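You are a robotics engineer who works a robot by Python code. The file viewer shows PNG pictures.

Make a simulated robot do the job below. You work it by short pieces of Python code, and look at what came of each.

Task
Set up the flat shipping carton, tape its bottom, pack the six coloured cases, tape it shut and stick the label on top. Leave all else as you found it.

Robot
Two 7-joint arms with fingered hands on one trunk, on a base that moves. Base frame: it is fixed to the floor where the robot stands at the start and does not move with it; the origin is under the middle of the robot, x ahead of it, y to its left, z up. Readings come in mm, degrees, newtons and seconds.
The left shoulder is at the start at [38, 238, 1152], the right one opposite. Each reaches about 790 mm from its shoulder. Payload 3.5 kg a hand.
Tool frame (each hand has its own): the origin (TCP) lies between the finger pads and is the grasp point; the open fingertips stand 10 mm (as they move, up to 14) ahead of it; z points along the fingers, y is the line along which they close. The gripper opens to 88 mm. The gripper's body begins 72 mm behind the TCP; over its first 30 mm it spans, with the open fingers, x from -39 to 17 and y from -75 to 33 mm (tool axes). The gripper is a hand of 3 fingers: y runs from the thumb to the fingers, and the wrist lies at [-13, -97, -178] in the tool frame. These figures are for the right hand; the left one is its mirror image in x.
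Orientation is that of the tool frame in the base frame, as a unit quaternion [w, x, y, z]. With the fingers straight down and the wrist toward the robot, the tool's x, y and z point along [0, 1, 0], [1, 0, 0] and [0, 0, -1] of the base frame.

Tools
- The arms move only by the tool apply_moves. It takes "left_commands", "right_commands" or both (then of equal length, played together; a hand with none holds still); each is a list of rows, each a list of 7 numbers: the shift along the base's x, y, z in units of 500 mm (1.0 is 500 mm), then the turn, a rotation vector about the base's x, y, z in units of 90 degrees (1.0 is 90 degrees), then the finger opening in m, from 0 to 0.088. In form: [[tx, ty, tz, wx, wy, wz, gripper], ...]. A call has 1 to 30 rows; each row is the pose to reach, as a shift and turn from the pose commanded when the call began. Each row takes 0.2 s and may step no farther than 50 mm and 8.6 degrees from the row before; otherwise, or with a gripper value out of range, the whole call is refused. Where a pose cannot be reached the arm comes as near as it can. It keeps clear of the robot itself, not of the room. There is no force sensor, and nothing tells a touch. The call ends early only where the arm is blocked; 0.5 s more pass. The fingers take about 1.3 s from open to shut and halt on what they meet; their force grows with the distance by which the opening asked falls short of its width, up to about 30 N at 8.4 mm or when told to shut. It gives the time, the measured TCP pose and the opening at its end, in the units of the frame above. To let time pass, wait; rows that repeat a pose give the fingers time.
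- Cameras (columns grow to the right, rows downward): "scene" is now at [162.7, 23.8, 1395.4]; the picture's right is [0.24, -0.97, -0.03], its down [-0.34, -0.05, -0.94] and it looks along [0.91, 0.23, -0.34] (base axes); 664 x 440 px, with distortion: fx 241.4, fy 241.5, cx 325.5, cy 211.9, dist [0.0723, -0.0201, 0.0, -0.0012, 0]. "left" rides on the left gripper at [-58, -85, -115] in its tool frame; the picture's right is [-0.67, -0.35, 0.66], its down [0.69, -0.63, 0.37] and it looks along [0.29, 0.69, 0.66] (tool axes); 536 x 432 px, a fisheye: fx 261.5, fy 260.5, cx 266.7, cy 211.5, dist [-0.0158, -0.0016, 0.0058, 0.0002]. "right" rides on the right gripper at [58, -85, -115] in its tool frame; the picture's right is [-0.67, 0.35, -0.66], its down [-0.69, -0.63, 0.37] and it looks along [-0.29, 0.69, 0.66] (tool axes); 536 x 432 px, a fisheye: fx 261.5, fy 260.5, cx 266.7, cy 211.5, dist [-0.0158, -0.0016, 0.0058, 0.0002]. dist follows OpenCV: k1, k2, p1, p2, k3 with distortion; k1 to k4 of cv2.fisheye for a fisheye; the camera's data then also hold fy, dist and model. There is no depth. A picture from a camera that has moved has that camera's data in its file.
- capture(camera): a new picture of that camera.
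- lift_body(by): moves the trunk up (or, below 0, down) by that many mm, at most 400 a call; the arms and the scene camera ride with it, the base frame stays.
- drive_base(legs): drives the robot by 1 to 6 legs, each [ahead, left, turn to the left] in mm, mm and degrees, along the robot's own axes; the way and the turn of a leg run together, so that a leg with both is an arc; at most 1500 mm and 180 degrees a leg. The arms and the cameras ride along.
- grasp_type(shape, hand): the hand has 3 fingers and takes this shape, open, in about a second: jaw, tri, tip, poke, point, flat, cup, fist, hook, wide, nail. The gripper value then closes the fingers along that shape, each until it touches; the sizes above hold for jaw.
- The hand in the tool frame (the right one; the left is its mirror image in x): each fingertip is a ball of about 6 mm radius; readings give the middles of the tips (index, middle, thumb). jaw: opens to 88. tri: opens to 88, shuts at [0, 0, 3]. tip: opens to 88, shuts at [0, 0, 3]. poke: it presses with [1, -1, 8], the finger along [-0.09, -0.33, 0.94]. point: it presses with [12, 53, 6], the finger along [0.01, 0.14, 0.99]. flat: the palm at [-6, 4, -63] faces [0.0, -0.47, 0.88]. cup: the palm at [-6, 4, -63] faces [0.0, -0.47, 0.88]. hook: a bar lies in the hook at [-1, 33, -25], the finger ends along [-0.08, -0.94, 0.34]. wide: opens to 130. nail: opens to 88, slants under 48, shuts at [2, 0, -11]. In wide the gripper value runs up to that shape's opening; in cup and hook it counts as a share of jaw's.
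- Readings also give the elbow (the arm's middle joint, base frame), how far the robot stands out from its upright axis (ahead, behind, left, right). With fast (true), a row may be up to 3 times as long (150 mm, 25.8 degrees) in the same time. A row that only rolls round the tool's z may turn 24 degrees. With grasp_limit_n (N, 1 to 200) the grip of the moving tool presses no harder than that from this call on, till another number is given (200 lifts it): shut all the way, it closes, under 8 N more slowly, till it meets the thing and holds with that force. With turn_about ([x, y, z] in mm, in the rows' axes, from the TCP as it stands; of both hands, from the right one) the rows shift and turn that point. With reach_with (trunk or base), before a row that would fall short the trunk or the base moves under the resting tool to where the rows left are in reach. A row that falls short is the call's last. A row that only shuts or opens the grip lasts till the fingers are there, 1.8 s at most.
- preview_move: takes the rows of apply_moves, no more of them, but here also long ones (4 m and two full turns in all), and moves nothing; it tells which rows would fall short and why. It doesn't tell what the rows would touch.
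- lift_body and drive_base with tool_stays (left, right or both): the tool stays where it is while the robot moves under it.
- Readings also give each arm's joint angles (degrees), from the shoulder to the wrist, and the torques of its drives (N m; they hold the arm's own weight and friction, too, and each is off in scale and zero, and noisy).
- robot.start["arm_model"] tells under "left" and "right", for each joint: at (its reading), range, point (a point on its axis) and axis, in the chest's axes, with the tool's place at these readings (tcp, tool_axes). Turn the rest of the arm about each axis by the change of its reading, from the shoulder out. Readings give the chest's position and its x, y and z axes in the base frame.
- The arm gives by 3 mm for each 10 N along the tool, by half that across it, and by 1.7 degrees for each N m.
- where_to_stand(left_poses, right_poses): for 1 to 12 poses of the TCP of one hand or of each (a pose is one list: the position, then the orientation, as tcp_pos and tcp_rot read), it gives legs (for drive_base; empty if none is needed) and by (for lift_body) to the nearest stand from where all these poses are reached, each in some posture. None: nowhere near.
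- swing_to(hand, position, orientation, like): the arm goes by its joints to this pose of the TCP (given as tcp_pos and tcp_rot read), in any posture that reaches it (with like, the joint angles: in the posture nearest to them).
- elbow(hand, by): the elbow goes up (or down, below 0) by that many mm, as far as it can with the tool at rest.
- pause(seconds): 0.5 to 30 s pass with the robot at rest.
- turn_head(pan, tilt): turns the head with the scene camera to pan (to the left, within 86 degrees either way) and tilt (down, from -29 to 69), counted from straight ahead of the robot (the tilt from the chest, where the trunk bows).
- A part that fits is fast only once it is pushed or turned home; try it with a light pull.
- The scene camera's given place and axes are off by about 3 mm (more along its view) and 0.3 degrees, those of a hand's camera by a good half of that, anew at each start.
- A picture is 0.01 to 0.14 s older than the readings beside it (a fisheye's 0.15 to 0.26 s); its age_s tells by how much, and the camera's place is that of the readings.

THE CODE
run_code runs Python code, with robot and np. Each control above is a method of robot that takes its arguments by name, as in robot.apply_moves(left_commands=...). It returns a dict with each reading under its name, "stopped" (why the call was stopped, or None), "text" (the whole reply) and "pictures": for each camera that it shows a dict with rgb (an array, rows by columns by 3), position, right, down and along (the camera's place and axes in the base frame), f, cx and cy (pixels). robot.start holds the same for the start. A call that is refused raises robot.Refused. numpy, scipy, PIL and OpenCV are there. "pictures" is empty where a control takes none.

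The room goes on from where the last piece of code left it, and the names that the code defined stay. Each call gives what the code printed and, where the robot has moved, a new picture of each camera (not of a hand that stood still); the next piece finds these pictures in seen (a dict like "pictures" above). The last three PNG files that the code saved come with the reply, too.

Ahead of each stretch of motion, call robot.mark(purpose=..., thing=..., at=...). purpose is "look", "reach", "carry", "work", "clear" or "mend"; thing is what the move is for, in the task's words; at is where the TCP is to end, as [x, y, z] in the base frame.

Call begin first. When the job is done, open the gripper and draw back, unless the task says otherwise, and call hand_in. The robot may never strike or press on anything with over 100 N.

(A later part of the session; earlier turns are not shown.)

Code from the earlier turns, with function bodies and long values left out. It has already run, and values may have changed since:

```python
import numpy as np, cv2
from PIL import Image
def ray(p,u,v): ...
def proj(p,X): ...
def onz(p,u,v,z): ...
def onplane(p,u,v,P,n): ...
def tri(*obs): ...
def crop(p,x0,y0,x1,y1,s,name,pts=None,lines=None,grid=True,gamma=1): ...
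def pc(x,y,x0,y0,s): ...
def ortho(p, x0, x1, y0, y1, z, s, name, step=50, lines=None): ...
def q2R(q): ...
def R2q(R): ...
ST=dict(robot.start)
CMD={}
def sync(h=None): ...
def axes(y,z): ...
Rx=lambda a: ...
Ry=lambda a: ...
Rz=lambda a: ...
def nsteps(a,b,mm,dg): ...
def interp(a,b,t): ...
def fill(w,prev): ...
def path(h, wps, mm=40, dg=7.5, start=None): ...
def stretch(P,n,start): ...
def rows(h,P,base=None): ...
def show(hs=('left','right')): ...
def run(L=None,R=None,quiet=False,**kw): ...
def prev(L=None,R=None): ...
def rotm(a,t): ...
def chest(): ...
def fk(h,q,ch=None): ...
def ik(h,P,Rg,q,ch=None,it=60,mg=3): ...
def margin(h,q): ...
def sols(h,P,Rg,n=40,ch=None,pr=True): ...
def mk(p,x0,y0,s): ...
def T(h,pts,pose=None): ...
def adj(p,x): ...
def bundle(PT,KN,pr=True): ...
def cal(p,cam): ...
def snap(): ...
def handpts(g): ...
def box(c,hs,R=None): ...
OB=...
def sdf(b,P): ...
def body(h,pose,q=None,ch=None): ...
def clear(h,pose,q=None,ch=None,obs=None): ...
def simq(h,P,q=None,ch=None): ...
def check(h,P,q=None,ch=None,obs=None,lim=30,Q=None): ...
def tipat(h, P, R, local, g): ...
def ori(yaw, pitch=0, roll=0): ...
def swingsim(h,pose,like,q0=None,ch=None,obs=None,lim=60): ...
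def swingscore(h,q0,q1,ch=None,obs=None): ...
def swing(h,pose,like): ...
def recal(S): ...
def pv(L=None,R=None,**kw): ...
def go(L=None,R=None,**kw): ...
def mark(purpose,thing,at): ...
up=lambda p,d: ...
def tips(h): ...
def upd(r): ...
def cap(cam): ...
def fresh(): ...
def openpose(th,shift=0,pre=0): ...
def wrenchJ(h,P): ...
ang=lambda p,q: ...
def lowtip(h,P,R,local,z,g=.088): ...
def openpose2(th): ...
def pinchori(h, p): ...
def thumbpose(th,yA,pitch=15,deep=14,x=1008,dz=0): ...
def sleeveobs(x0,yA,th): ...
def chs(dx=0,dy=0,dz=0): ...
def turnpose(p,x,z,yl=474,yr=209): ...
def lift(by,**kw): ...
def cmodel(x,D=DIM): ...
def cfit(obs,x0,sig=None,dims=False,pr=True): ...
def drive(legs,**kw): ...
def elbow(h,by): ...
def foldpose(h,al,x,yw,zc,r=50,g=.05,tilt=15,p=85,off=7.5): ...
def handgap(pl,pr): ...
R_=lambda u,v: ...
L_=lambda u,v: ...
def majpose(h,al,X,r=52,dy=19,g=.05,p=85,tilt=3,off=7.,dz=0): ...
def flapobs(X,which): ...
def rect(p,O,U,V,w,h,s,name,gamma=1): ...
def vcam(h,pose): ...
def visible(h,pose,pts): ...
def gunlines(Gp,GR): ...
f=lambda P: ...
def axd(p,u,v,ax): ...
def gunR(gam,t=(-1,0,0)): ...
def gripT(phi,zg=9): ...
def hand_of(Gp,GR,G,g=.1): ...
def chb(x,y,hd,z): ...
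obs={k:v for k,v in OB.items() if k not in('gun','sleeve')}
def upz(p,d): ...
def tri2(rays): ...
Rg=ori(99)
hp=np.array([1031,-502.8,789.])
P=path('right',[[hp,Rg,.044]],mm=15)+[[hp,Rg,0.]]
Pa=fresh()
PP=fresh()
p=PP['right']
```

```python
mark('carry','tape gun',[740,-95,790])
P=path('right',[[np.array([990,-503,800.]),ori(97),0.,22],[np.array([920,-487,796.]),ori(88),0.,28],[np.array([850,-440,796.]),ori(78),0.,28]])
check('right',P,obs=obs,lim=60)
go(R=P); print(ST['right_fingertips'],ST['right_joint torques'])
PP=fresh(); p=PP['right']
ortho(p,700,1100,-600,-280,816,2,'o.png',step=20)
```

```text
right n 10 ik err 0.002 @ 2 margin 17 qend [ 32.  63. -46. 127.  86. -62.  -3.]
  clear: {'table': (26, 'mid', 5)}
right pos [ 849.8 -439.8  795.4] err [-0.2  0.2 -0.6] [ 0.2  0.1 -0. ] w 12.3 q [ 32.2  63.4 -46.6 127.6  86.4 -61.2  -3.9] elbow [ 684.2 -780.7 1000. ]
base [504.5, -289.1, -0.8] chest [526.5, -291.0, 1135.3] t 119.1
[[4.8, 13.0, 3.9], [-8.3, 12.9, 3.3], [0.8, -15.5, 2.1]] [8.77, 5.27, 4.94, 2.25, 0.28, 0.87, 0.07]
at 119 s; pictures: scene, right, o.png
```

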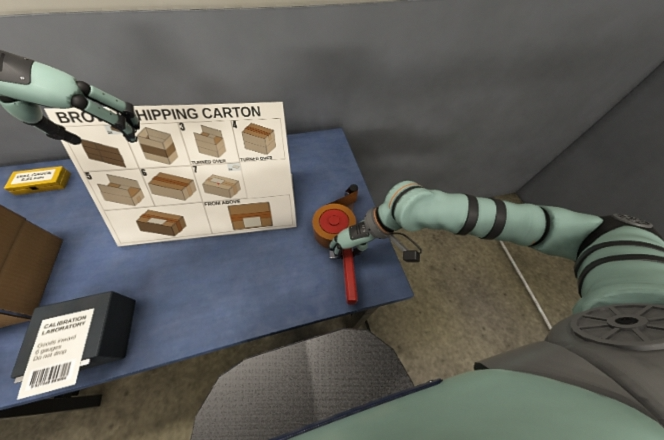

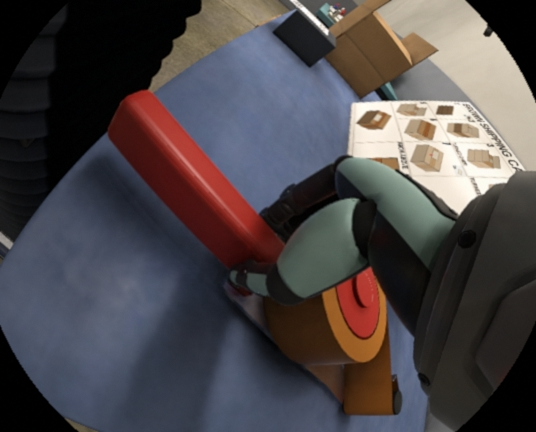

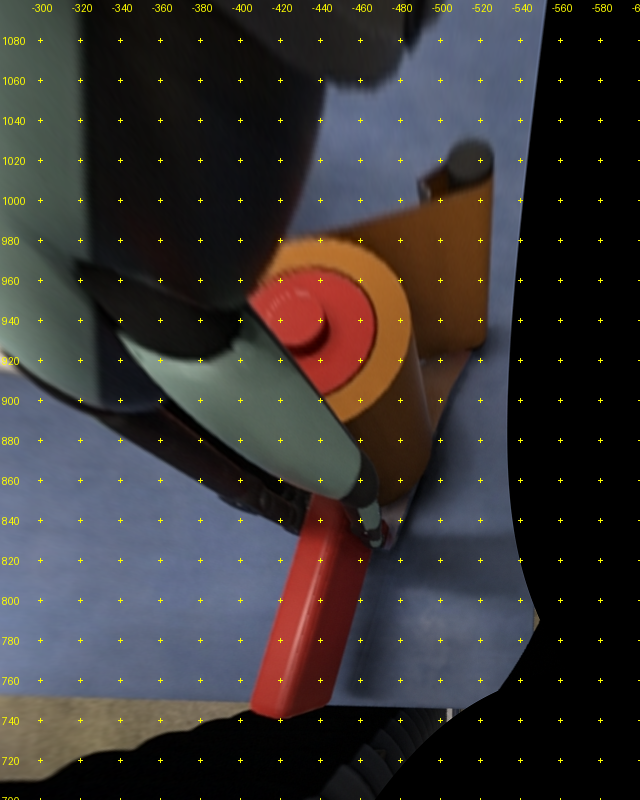

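```python
drive([[-108,60,0],[0,290,0]]); CMD['right'][2]=0.
print(ST['right_fingertips'])
PP=fresh(); p=PP['right']
ortho(p,600,1000,-250,70,816,2,'o.png',step=20)
```

```text
left pos [ 875.9  239.1 1096. ] err [0. 0. 0.] [0. 0. 0.] w 48.6 q [ 76.   77.7 -39.5 111.  137.9 -84.2 -18.2] elbow [ 659.7  537.8 1170.2]
right pos [747.  -91.6 795.1] err [0. 0. 0.] [0. 0. 0.] w 12.3 q [ 32.2  63.4 -46.6 127.5  86.5 -61.3  -4. ] elbow [ 581.8 -426.1 1001. ]
base [400.6, 61.3, -0.9] chest [423.4, 58.3, 1135.1] t 122.0
took 2.9
[[5.3, 11.8, 4.6], [-8.3, 12.9, 3.3], [0.1, -15.1, 2.0]]
at 122 s; pictures: scene, right, left, o.png
```

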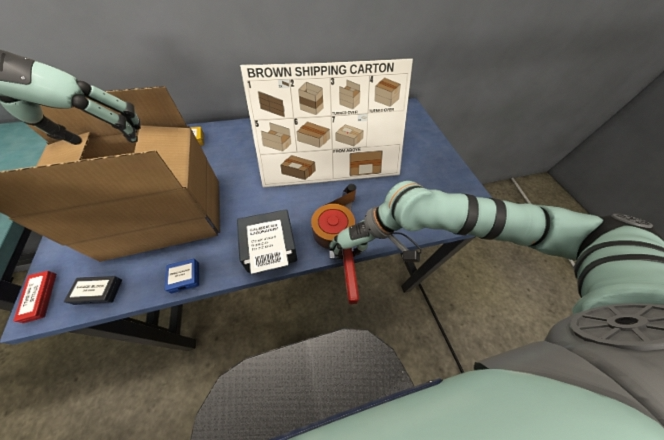

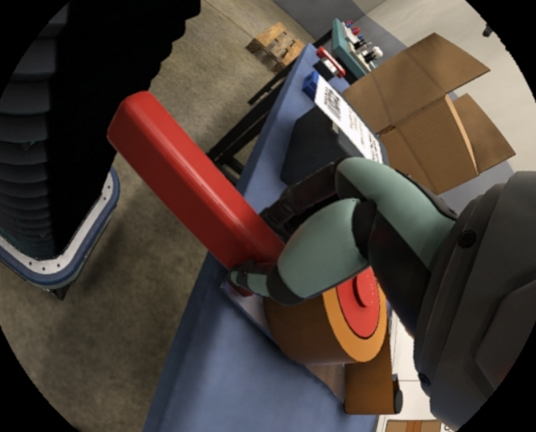

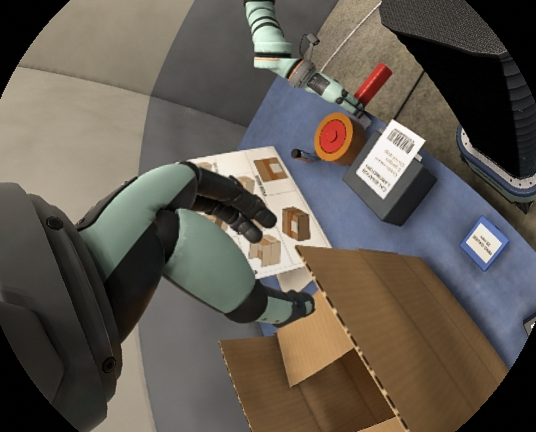

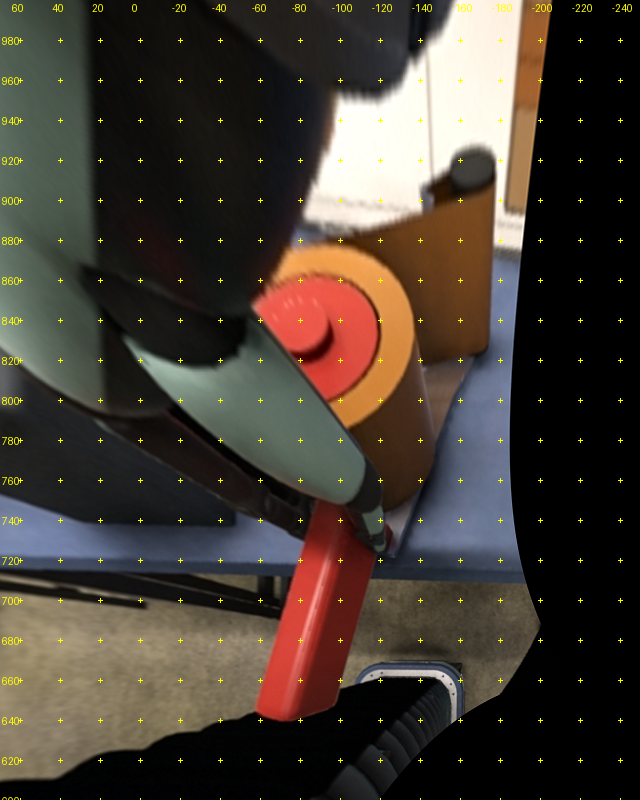

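```python
ortho(PP['right'],620,960,-260,60,760.5,3,'o.png',step=20)
ortho(PP['left'],620,1000,-260,120,760.5,2,'o2.png',step=20)
ortho(PP['scene'],620,1150,-620,620,760.5,1,'o3.png',step=50)
```

```text
at 122 s; pictures: o.png, o2.png, o3.png
```

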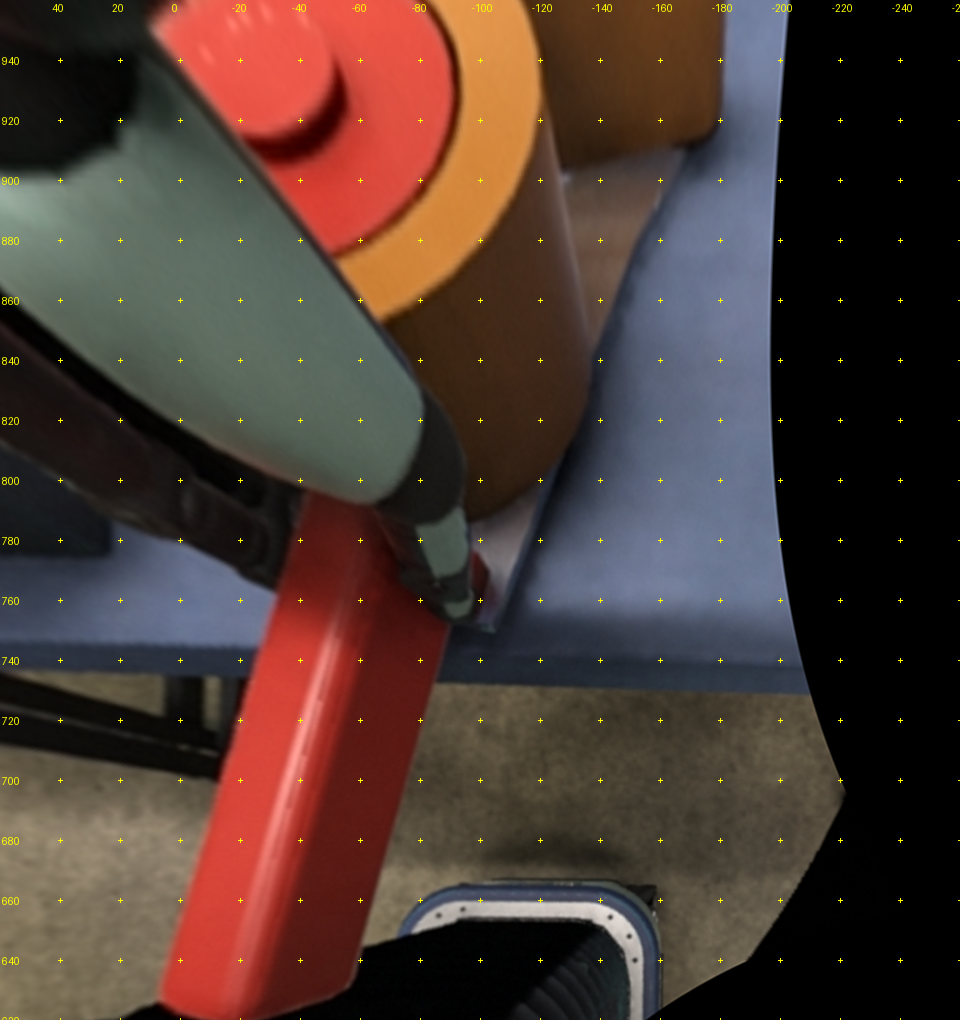

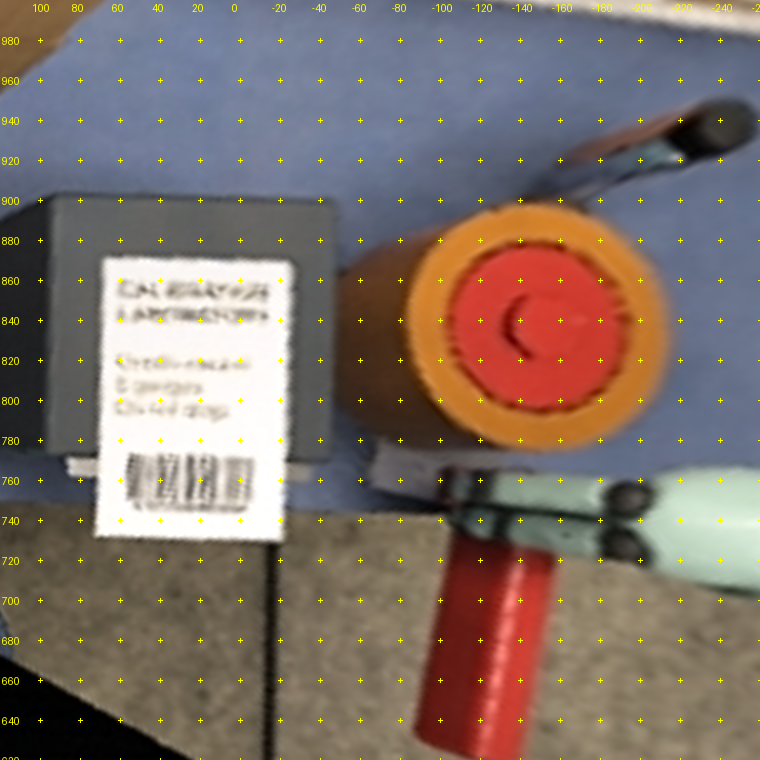

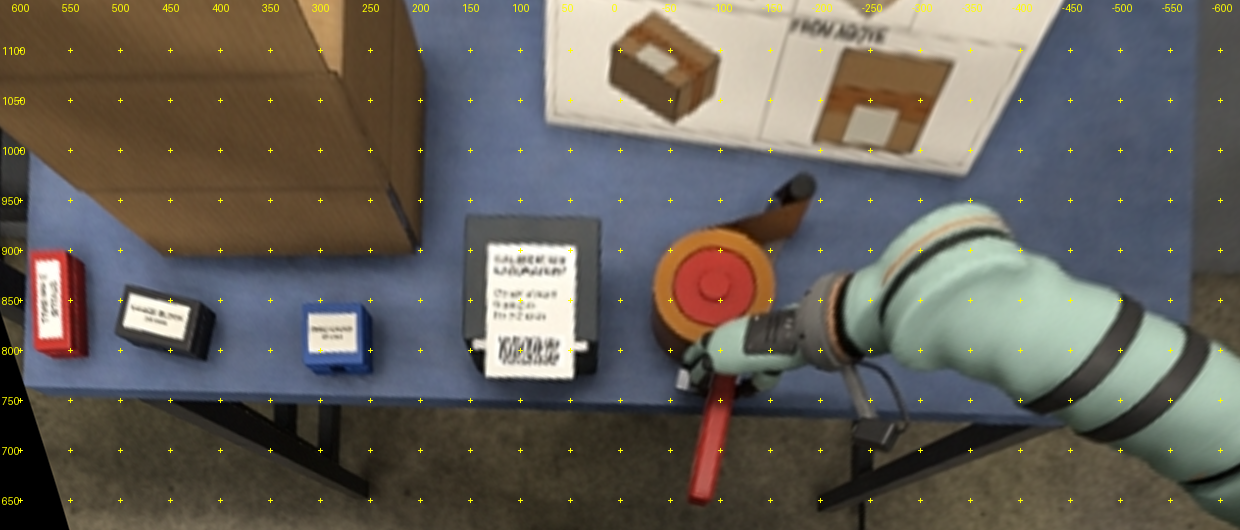

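```python
OB['table']=box([745+305,0,740],[305,598,20.5],Rz(-1.7))
Rg=ori(77.5)
a=np.array([725,-88,789.])
P=path('right',[[a,Rg,0.]],mm=12)+[[a,Rg,.05]]
run(R=P)
mark('reach','tape gun',[695,-85,790])
P=path('right',[[a+[0,0,35],Rg,.06],[np.array([700,-95,850.]),ori(77.5,24),.088]],mm=30)
go(R=P)
r=upd(robot.grasp_type(shape='cup',hand='right')); print(ST['right_fingertips'],ST['right_width'])
r=upd(robot.turn_head(pan=-15,tilt=58))
PP=fresh(); Pc0=PP
crop(PP['scene'],250,120,480,300,5,'s.png')
crop(PP['left'],250,20,450,180,6,'l.png')
crop(PP['right'],0,0,536,432,2,'r.png',grid=False)
```

```text
right pos [725.5 -87.2 790.4] err [0.5 0.8 1.4] [ 0.2 -0.   0.1] w 50.5 q [ 29.3  63.5 -47.1 130.9  81.6 -60.7  -0.8] elbow [ 570.5 -434.   996.6]
base [400.6, 61.0, -0.9] chest [423.3, 60.9, 1134.9] t 123.9
right pos [699.9 -94.2 850. ] err [-0.1  0.8  0. ] [-0.1 -0.1 -0.4] w 82.1 q [  8.6  74.9 -30.4 135.7 109.4 -33.7 -43.1] elbow [ 493.4 -469.9 1035. ]
base [400.6, 61.0, -0.9] chest [422.9, 60.6, 1134.9] t 125.7
[[15.9, 81.0, -21.6], [-8.0, 92.3, -18.9], [49.2, 29.3, -26.4]] 58.6
at 128 s; pictures: scene, right, s.png, l.png, r.png
```

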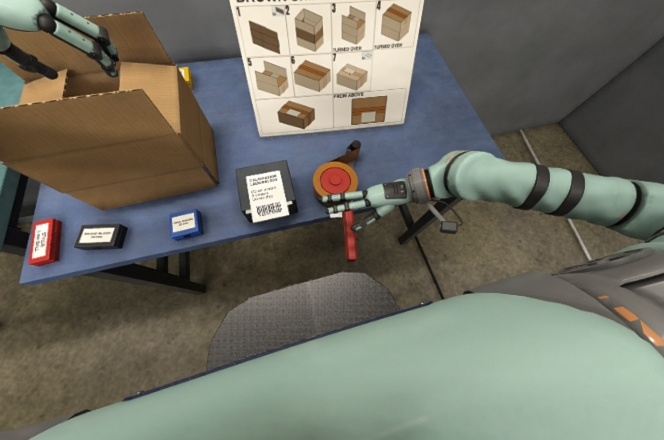

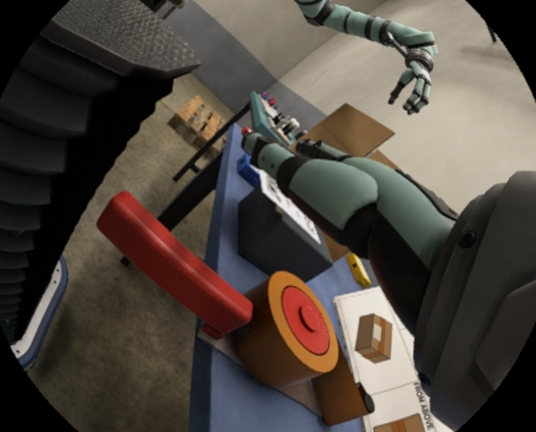

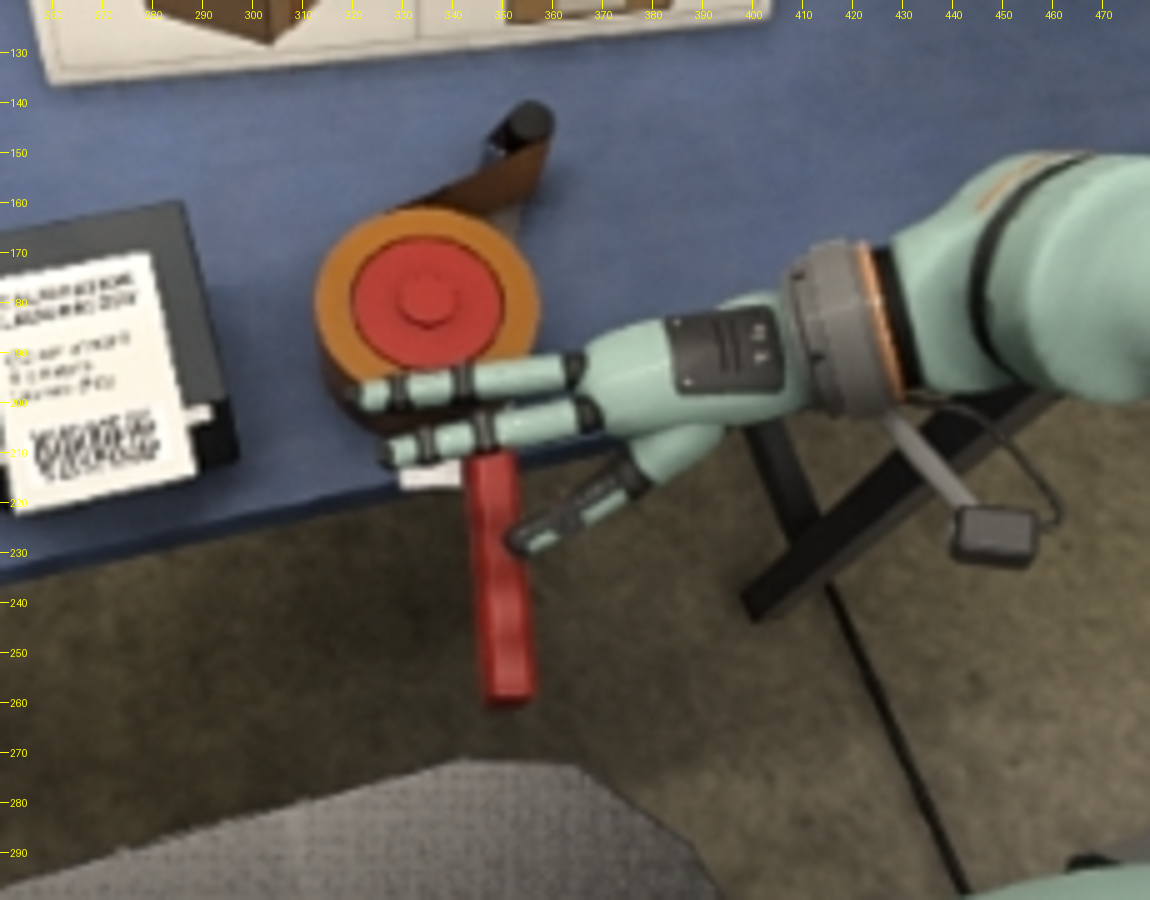

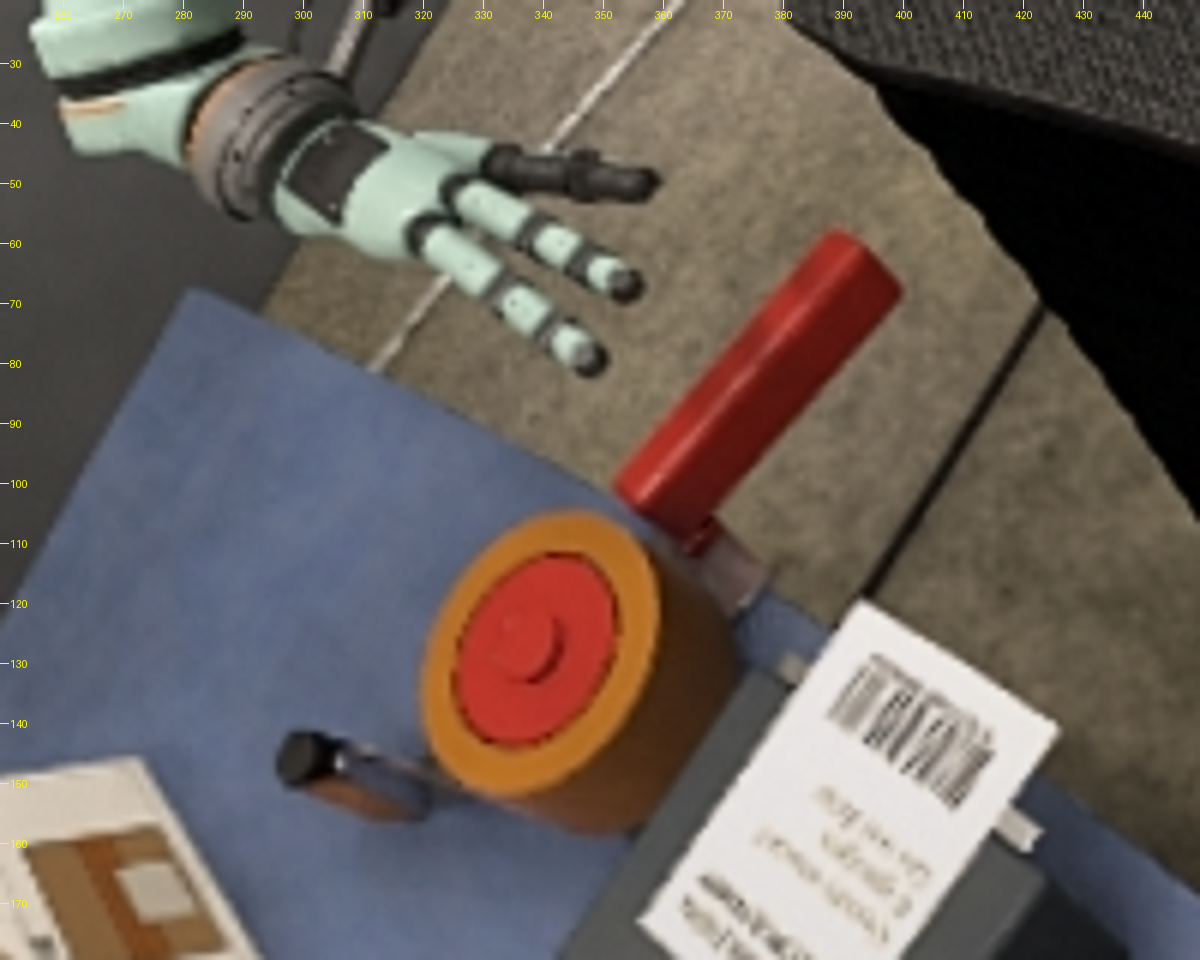

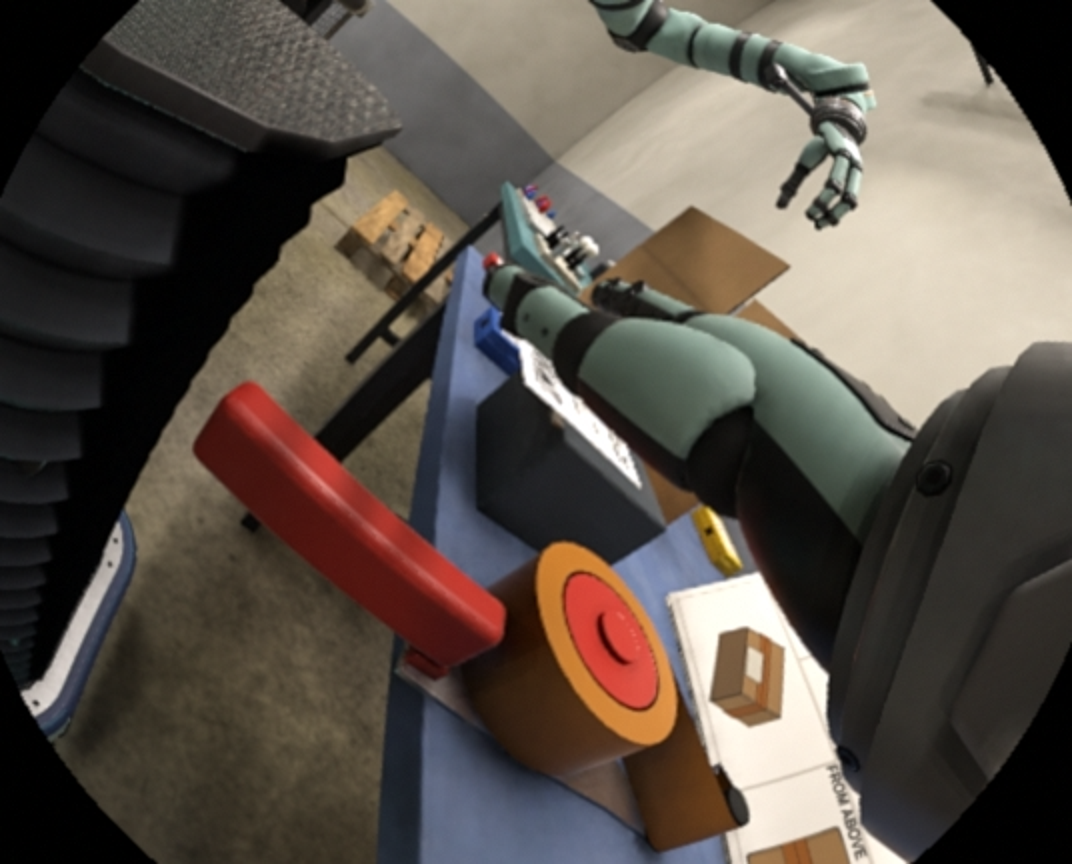

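```python
def pal(t): t=np.array(t,float); return np.stack([t[:,0],.88*(t[:,1]-4)+.47*(t[:,2]+63),-.47*(t[:,1]-4)+.88*(t[:,2]+63)],1).round(0)
mark('look','tape gun',CMD['right'][0])
print(pal(ST['right_fingertips']).tolist())
CUP={}
for g in(.044,0.):
    run(R=[[CMD['right'][0],CMD['right'][1],g]],quiet=True); CUP[g]=fresh()
    print(g,ST['right_width'],ST['right_fingertips'],pal(ST['right_fingertips']).tolist(),ST['clock'])
def strip(ims,name):
    A=[Image.open(i) for i in ims]; W_=sum(a.width for a in A); H_=max(a.height for a in A); o=Image.new('RGB',(W_,H_)); x=0
    for a in A: o.paste(a,(x,0)); x+=a.width
    o.save(name)
for i,g in enumerate(CUP):
    crop(CUP[g]['scene'],310,160,440,270,5,f'/tmp/a{i}.png'); crop(CUP[g]['left'],280,20,380,110,6,f'/tmp/b{i}.png'); crop(CUP[g]['right'],150,80,536,400,2,f'/tmp/c{i}.png',grid=False)
strip(['/tmp/a0.png','/tmp/a1.png'],'s.png'); strip(['/tmp/b0.png','/tmp/b1.png'],'l.png'); strip(['/tmp/c0.png','/tmp/c1.png'],'r.png')
```

```text
[[15.0, 88.0, -3.0], [-8.0, 98.0, -5.0], [45.0, 42.0, 16.0]]
0.044 28.2 [[13.9, 70.2, -9.5], [-7.3, 77.9, -5.9], [45.2, 33.6, -29.0]] [[14.0, 83.0, 16.0], [-7.0, 92.0, 16.0], [45.0, 42.0, 16.0]] 129.1
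0.0 0.0 [[10.2, 36.8, 1.1], [-8.3, 39.1, 7.6], [44.8, 34.3, -30.1]] [[10.0, 59.0, 41.0], [-8.0, 64.0, 46.0], [45.0, 42.0, 15.0]] 130.6
at 131 s; pictures: scene, right, s.png, l.png, r.png
```

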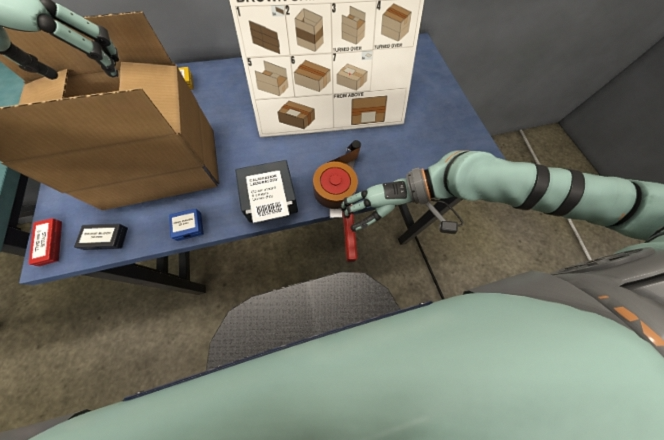

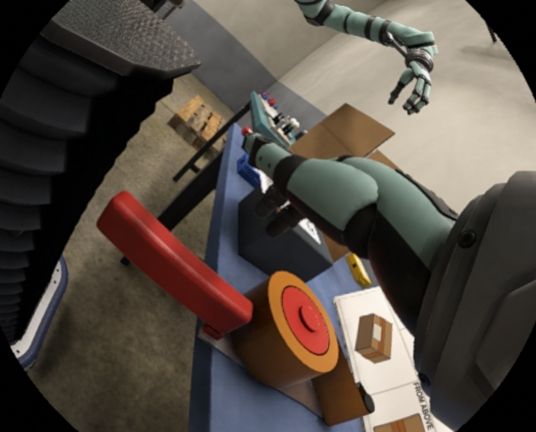

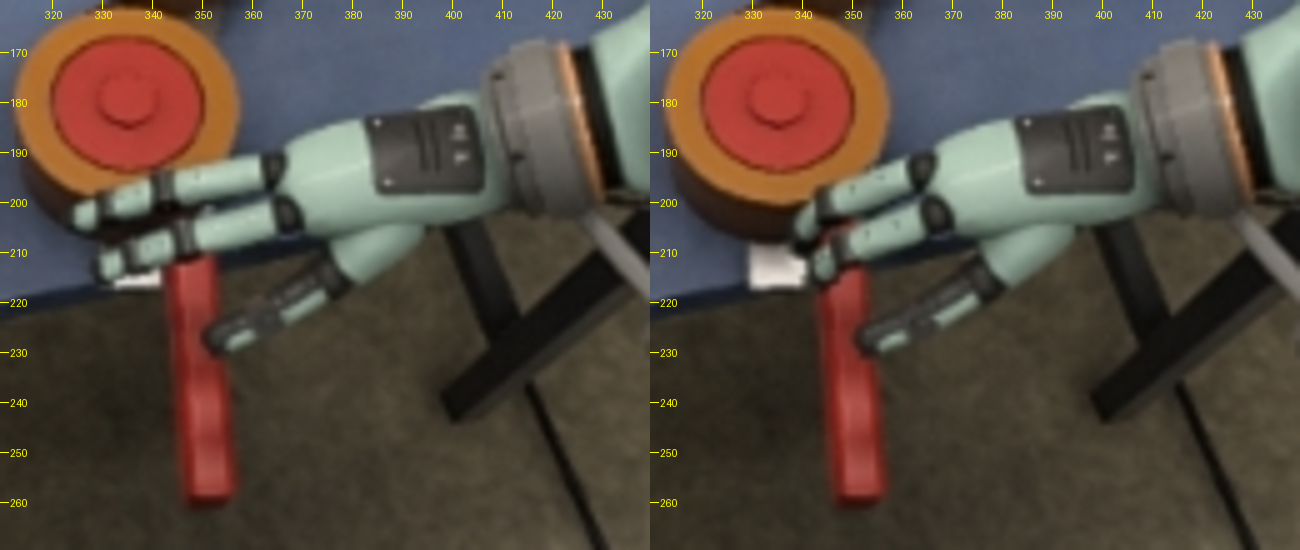

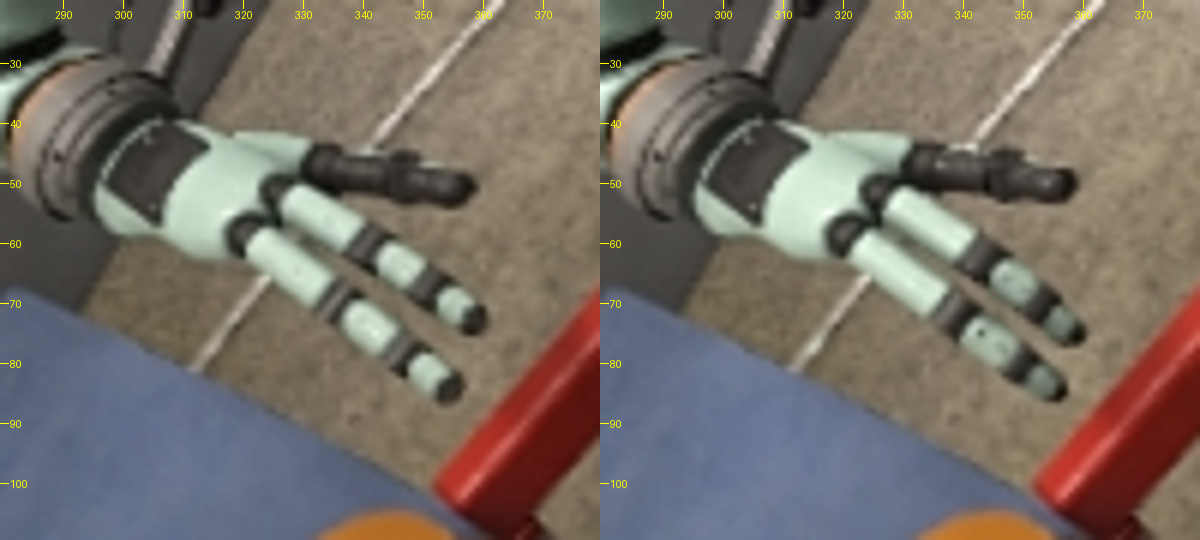

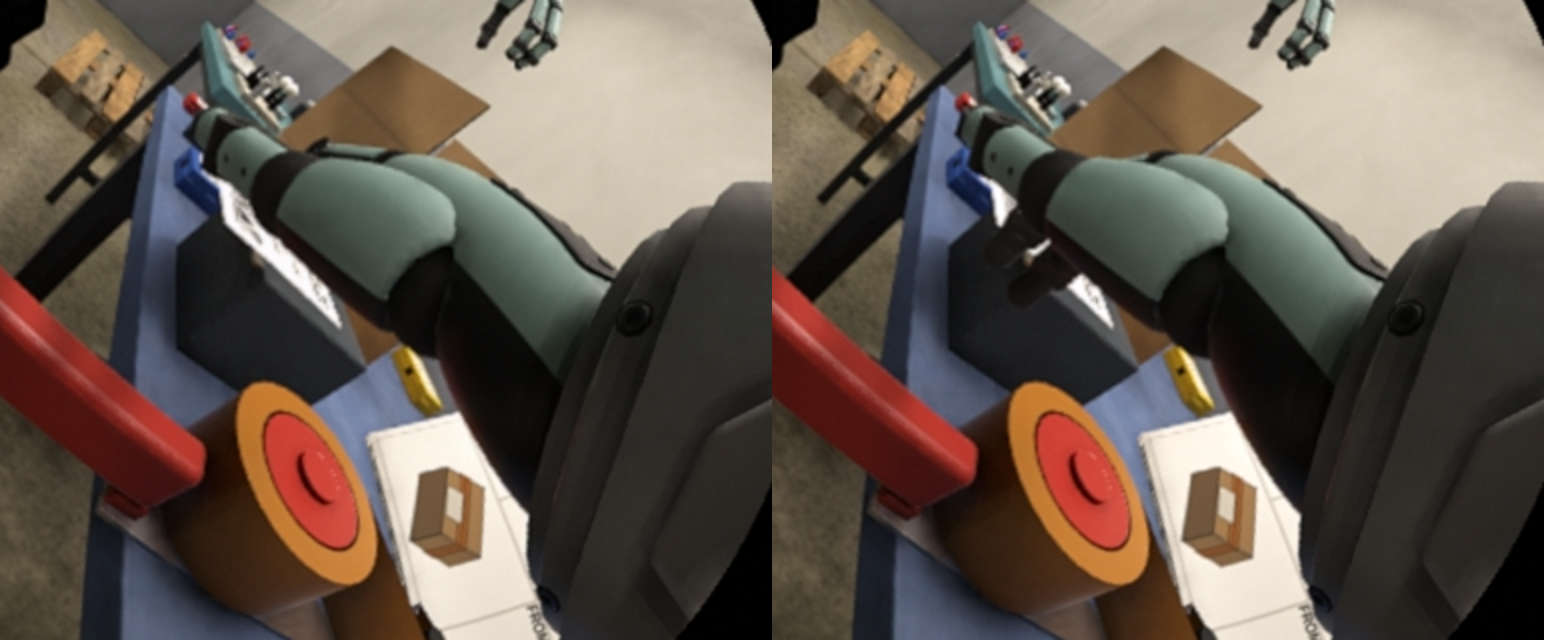

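```python
r=upd(robot.grasp_type(shape='hook',hand='right')); CMD['right'][2]=.088
HK={.088:fresh()}; print(ST['right_width'],ST['right_fingertips'],pal(ST['right_fingertips']).tolist())
for g in(.044,0.):
    run(R=[[CMD['right'][0],CMD['right'][1],g]],quiet=True); HK[g]=fresh()
    print(g,ST['right_width'],ST['right_fingertips'],pal(ST['right_fingertips']).tolist(),ST['clock'])
for i,g in enumerate(HK):
    crop(HK[g]['scene'],325,160,425,250,5,f'/tmp/a{i}.png'); crop(HK[g]['left'],290,25,370,95,6,f'/tmp/b{i}.png'); crop(HK[g]['right'],220,100,470,340,2,f'/tmp/c{i}.png',grid=False)
for k,n in zip('abc',('s.png','l.png','r.png')): strip([f'/tmp/{k}{i}.png' for i in range(3)],n)
```

```text
39.9 [[7.1, 28.9, -12.5], [-9.4, 33.9, -6.9], [40.4, 40.6, -34.4]] [[7.0, 46.0, 33.0], [-9.0, 53.0, 35.0], [40.0, 46.0, 8.0]]
0.044 18.9 [[5.8, 9.0, -28.9], [-8.2, 10.2, -24.8], [39.4, 42.4, -36.0]] [[6.0, 20.0, 28.0], [-8.0, 23.0, 31.0], [39.0, 46.0, 6.0]] 135.8
0.0 0.0 [[5.8, 3.5, -48.4], [-7.6, 1.9, -47.3], [33.9, 43.4, -36.7]] [[6.0, 6.0, 13.0], [-8.0, 6.0, 15.0], [34.0, 47.0, 5.0]] 137.3
at 137 s; pictures: scene, s.png, l.png, r.png
```

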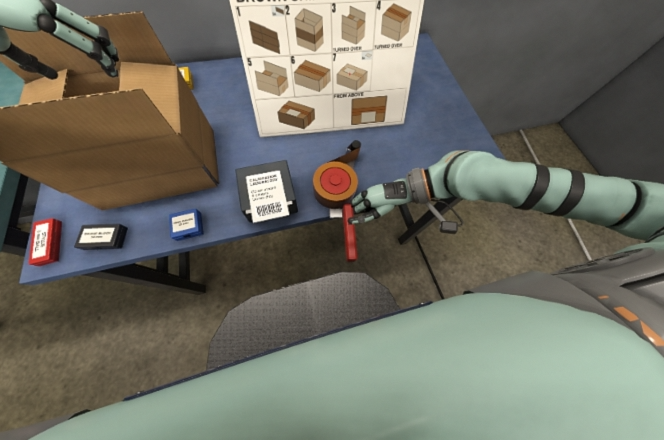

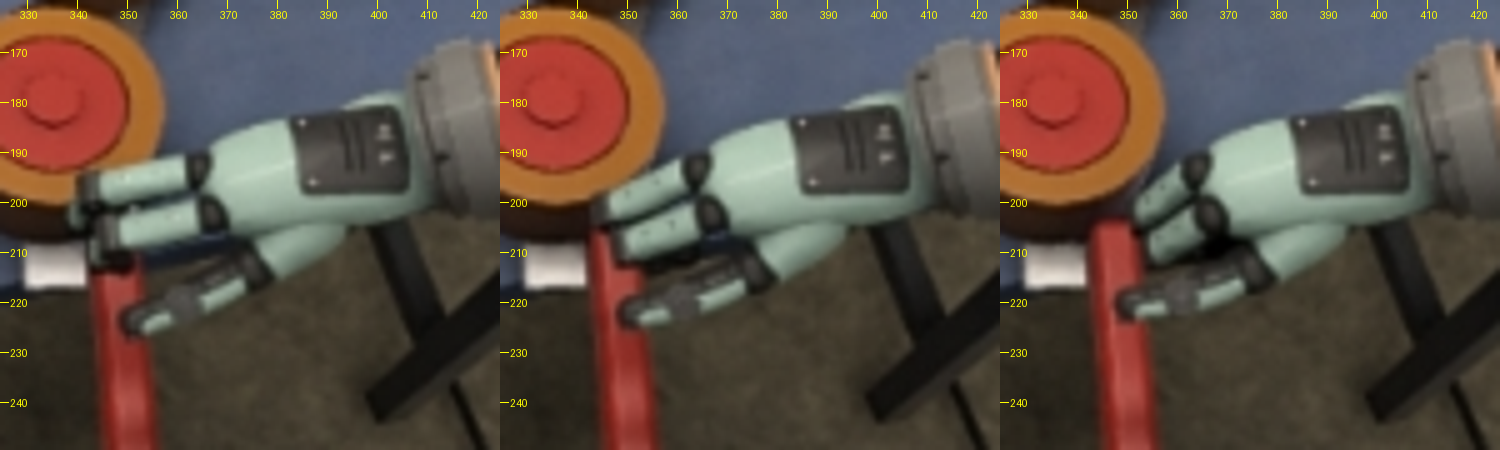

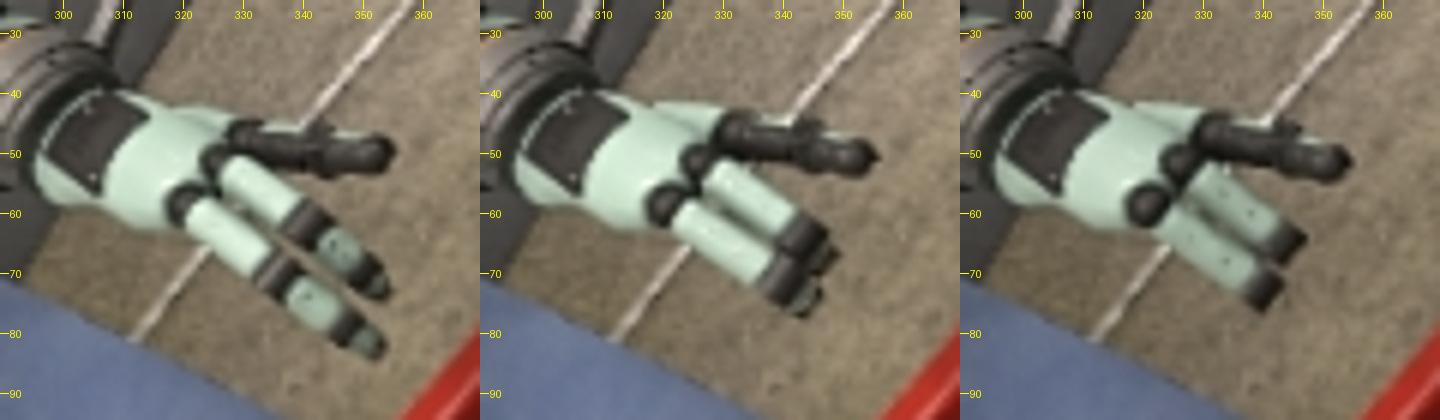

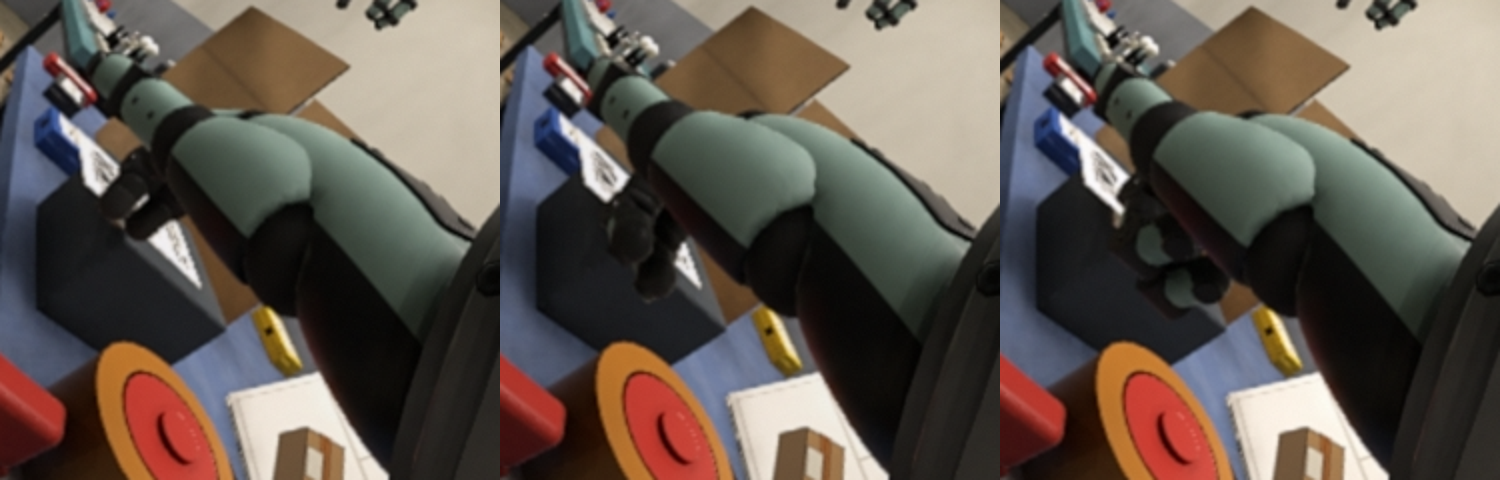

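```python
PP=HK[.088]
ortho(PP['right'],600,940,-220,-20,803,3,'/tmp/a.png',step=20)
ortho(PP['scene'],600,940,-220,-20,803,3,'/tmp/b.png',step=20)
strip(['/tmp/a.png','/tmp/b.png'],'o.png')
ortho(PP['right'],720,940,-220,-20,816,3,'/tmp/a.png',step=20)
ortho(PP['scene'],720,940,-220,-20,816,3,'/tmp/b.png',step=20)
ortho(PP['left'],720,940,-220,-20,816,3,'/tmp/c.png',step=20)
strip(['/tmp/a.png','/tmp/b.png','/tmp/c.png'],'o2.png')
print([PP[k]['position'] for k in PP])
```

```text
[array([ 532.9,   41.8, 1316.6]), array([ 792.5,  327.1, 1189.8]), array([ 618.8, -203.1,  919.6])]
at 137 s; pictures: b.png, c.png, o2.png
```

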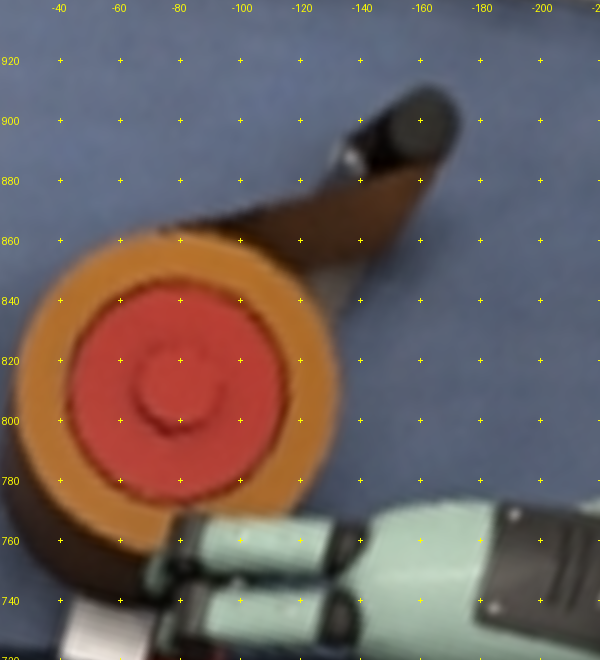

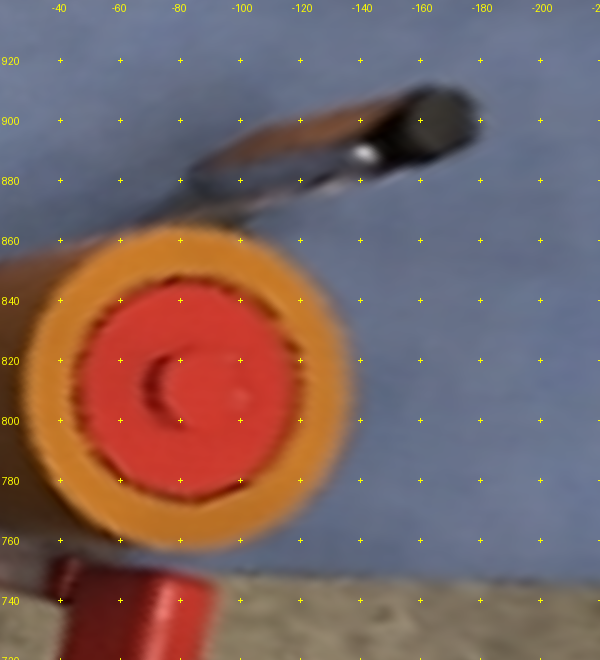

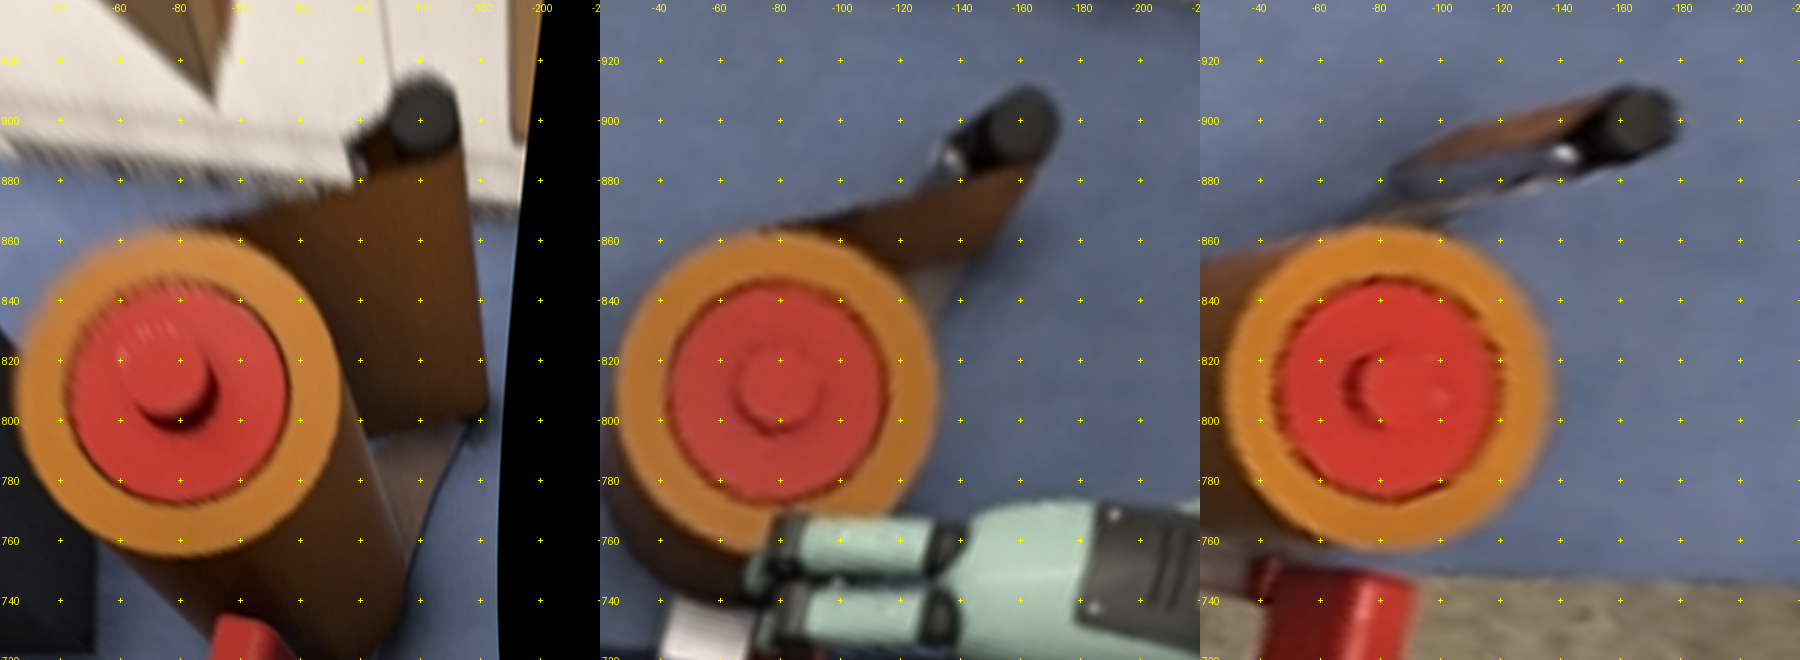

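```python
TA,TB,TC,TD='/tmp/a.bmp','/tmp/b.bmp','/tmp/c.bmp','/tmp/d.bmp'
ortho(PP['right'],600,780,-140,-20,803,5,TA,step=20)
ortho(PP['scene'],600,780,-140,-20,803,5,TB,step=20)
ortho(PP['left'],600,780,-140,-20,803,5,TC,step=20)
strip([TA,TB,TC],'o.png')
crop(PP['left'],290,110,340,165,16,'l.png',gamma=.7)
```

```text
at 137 s; pictures: o.png, l.png
```

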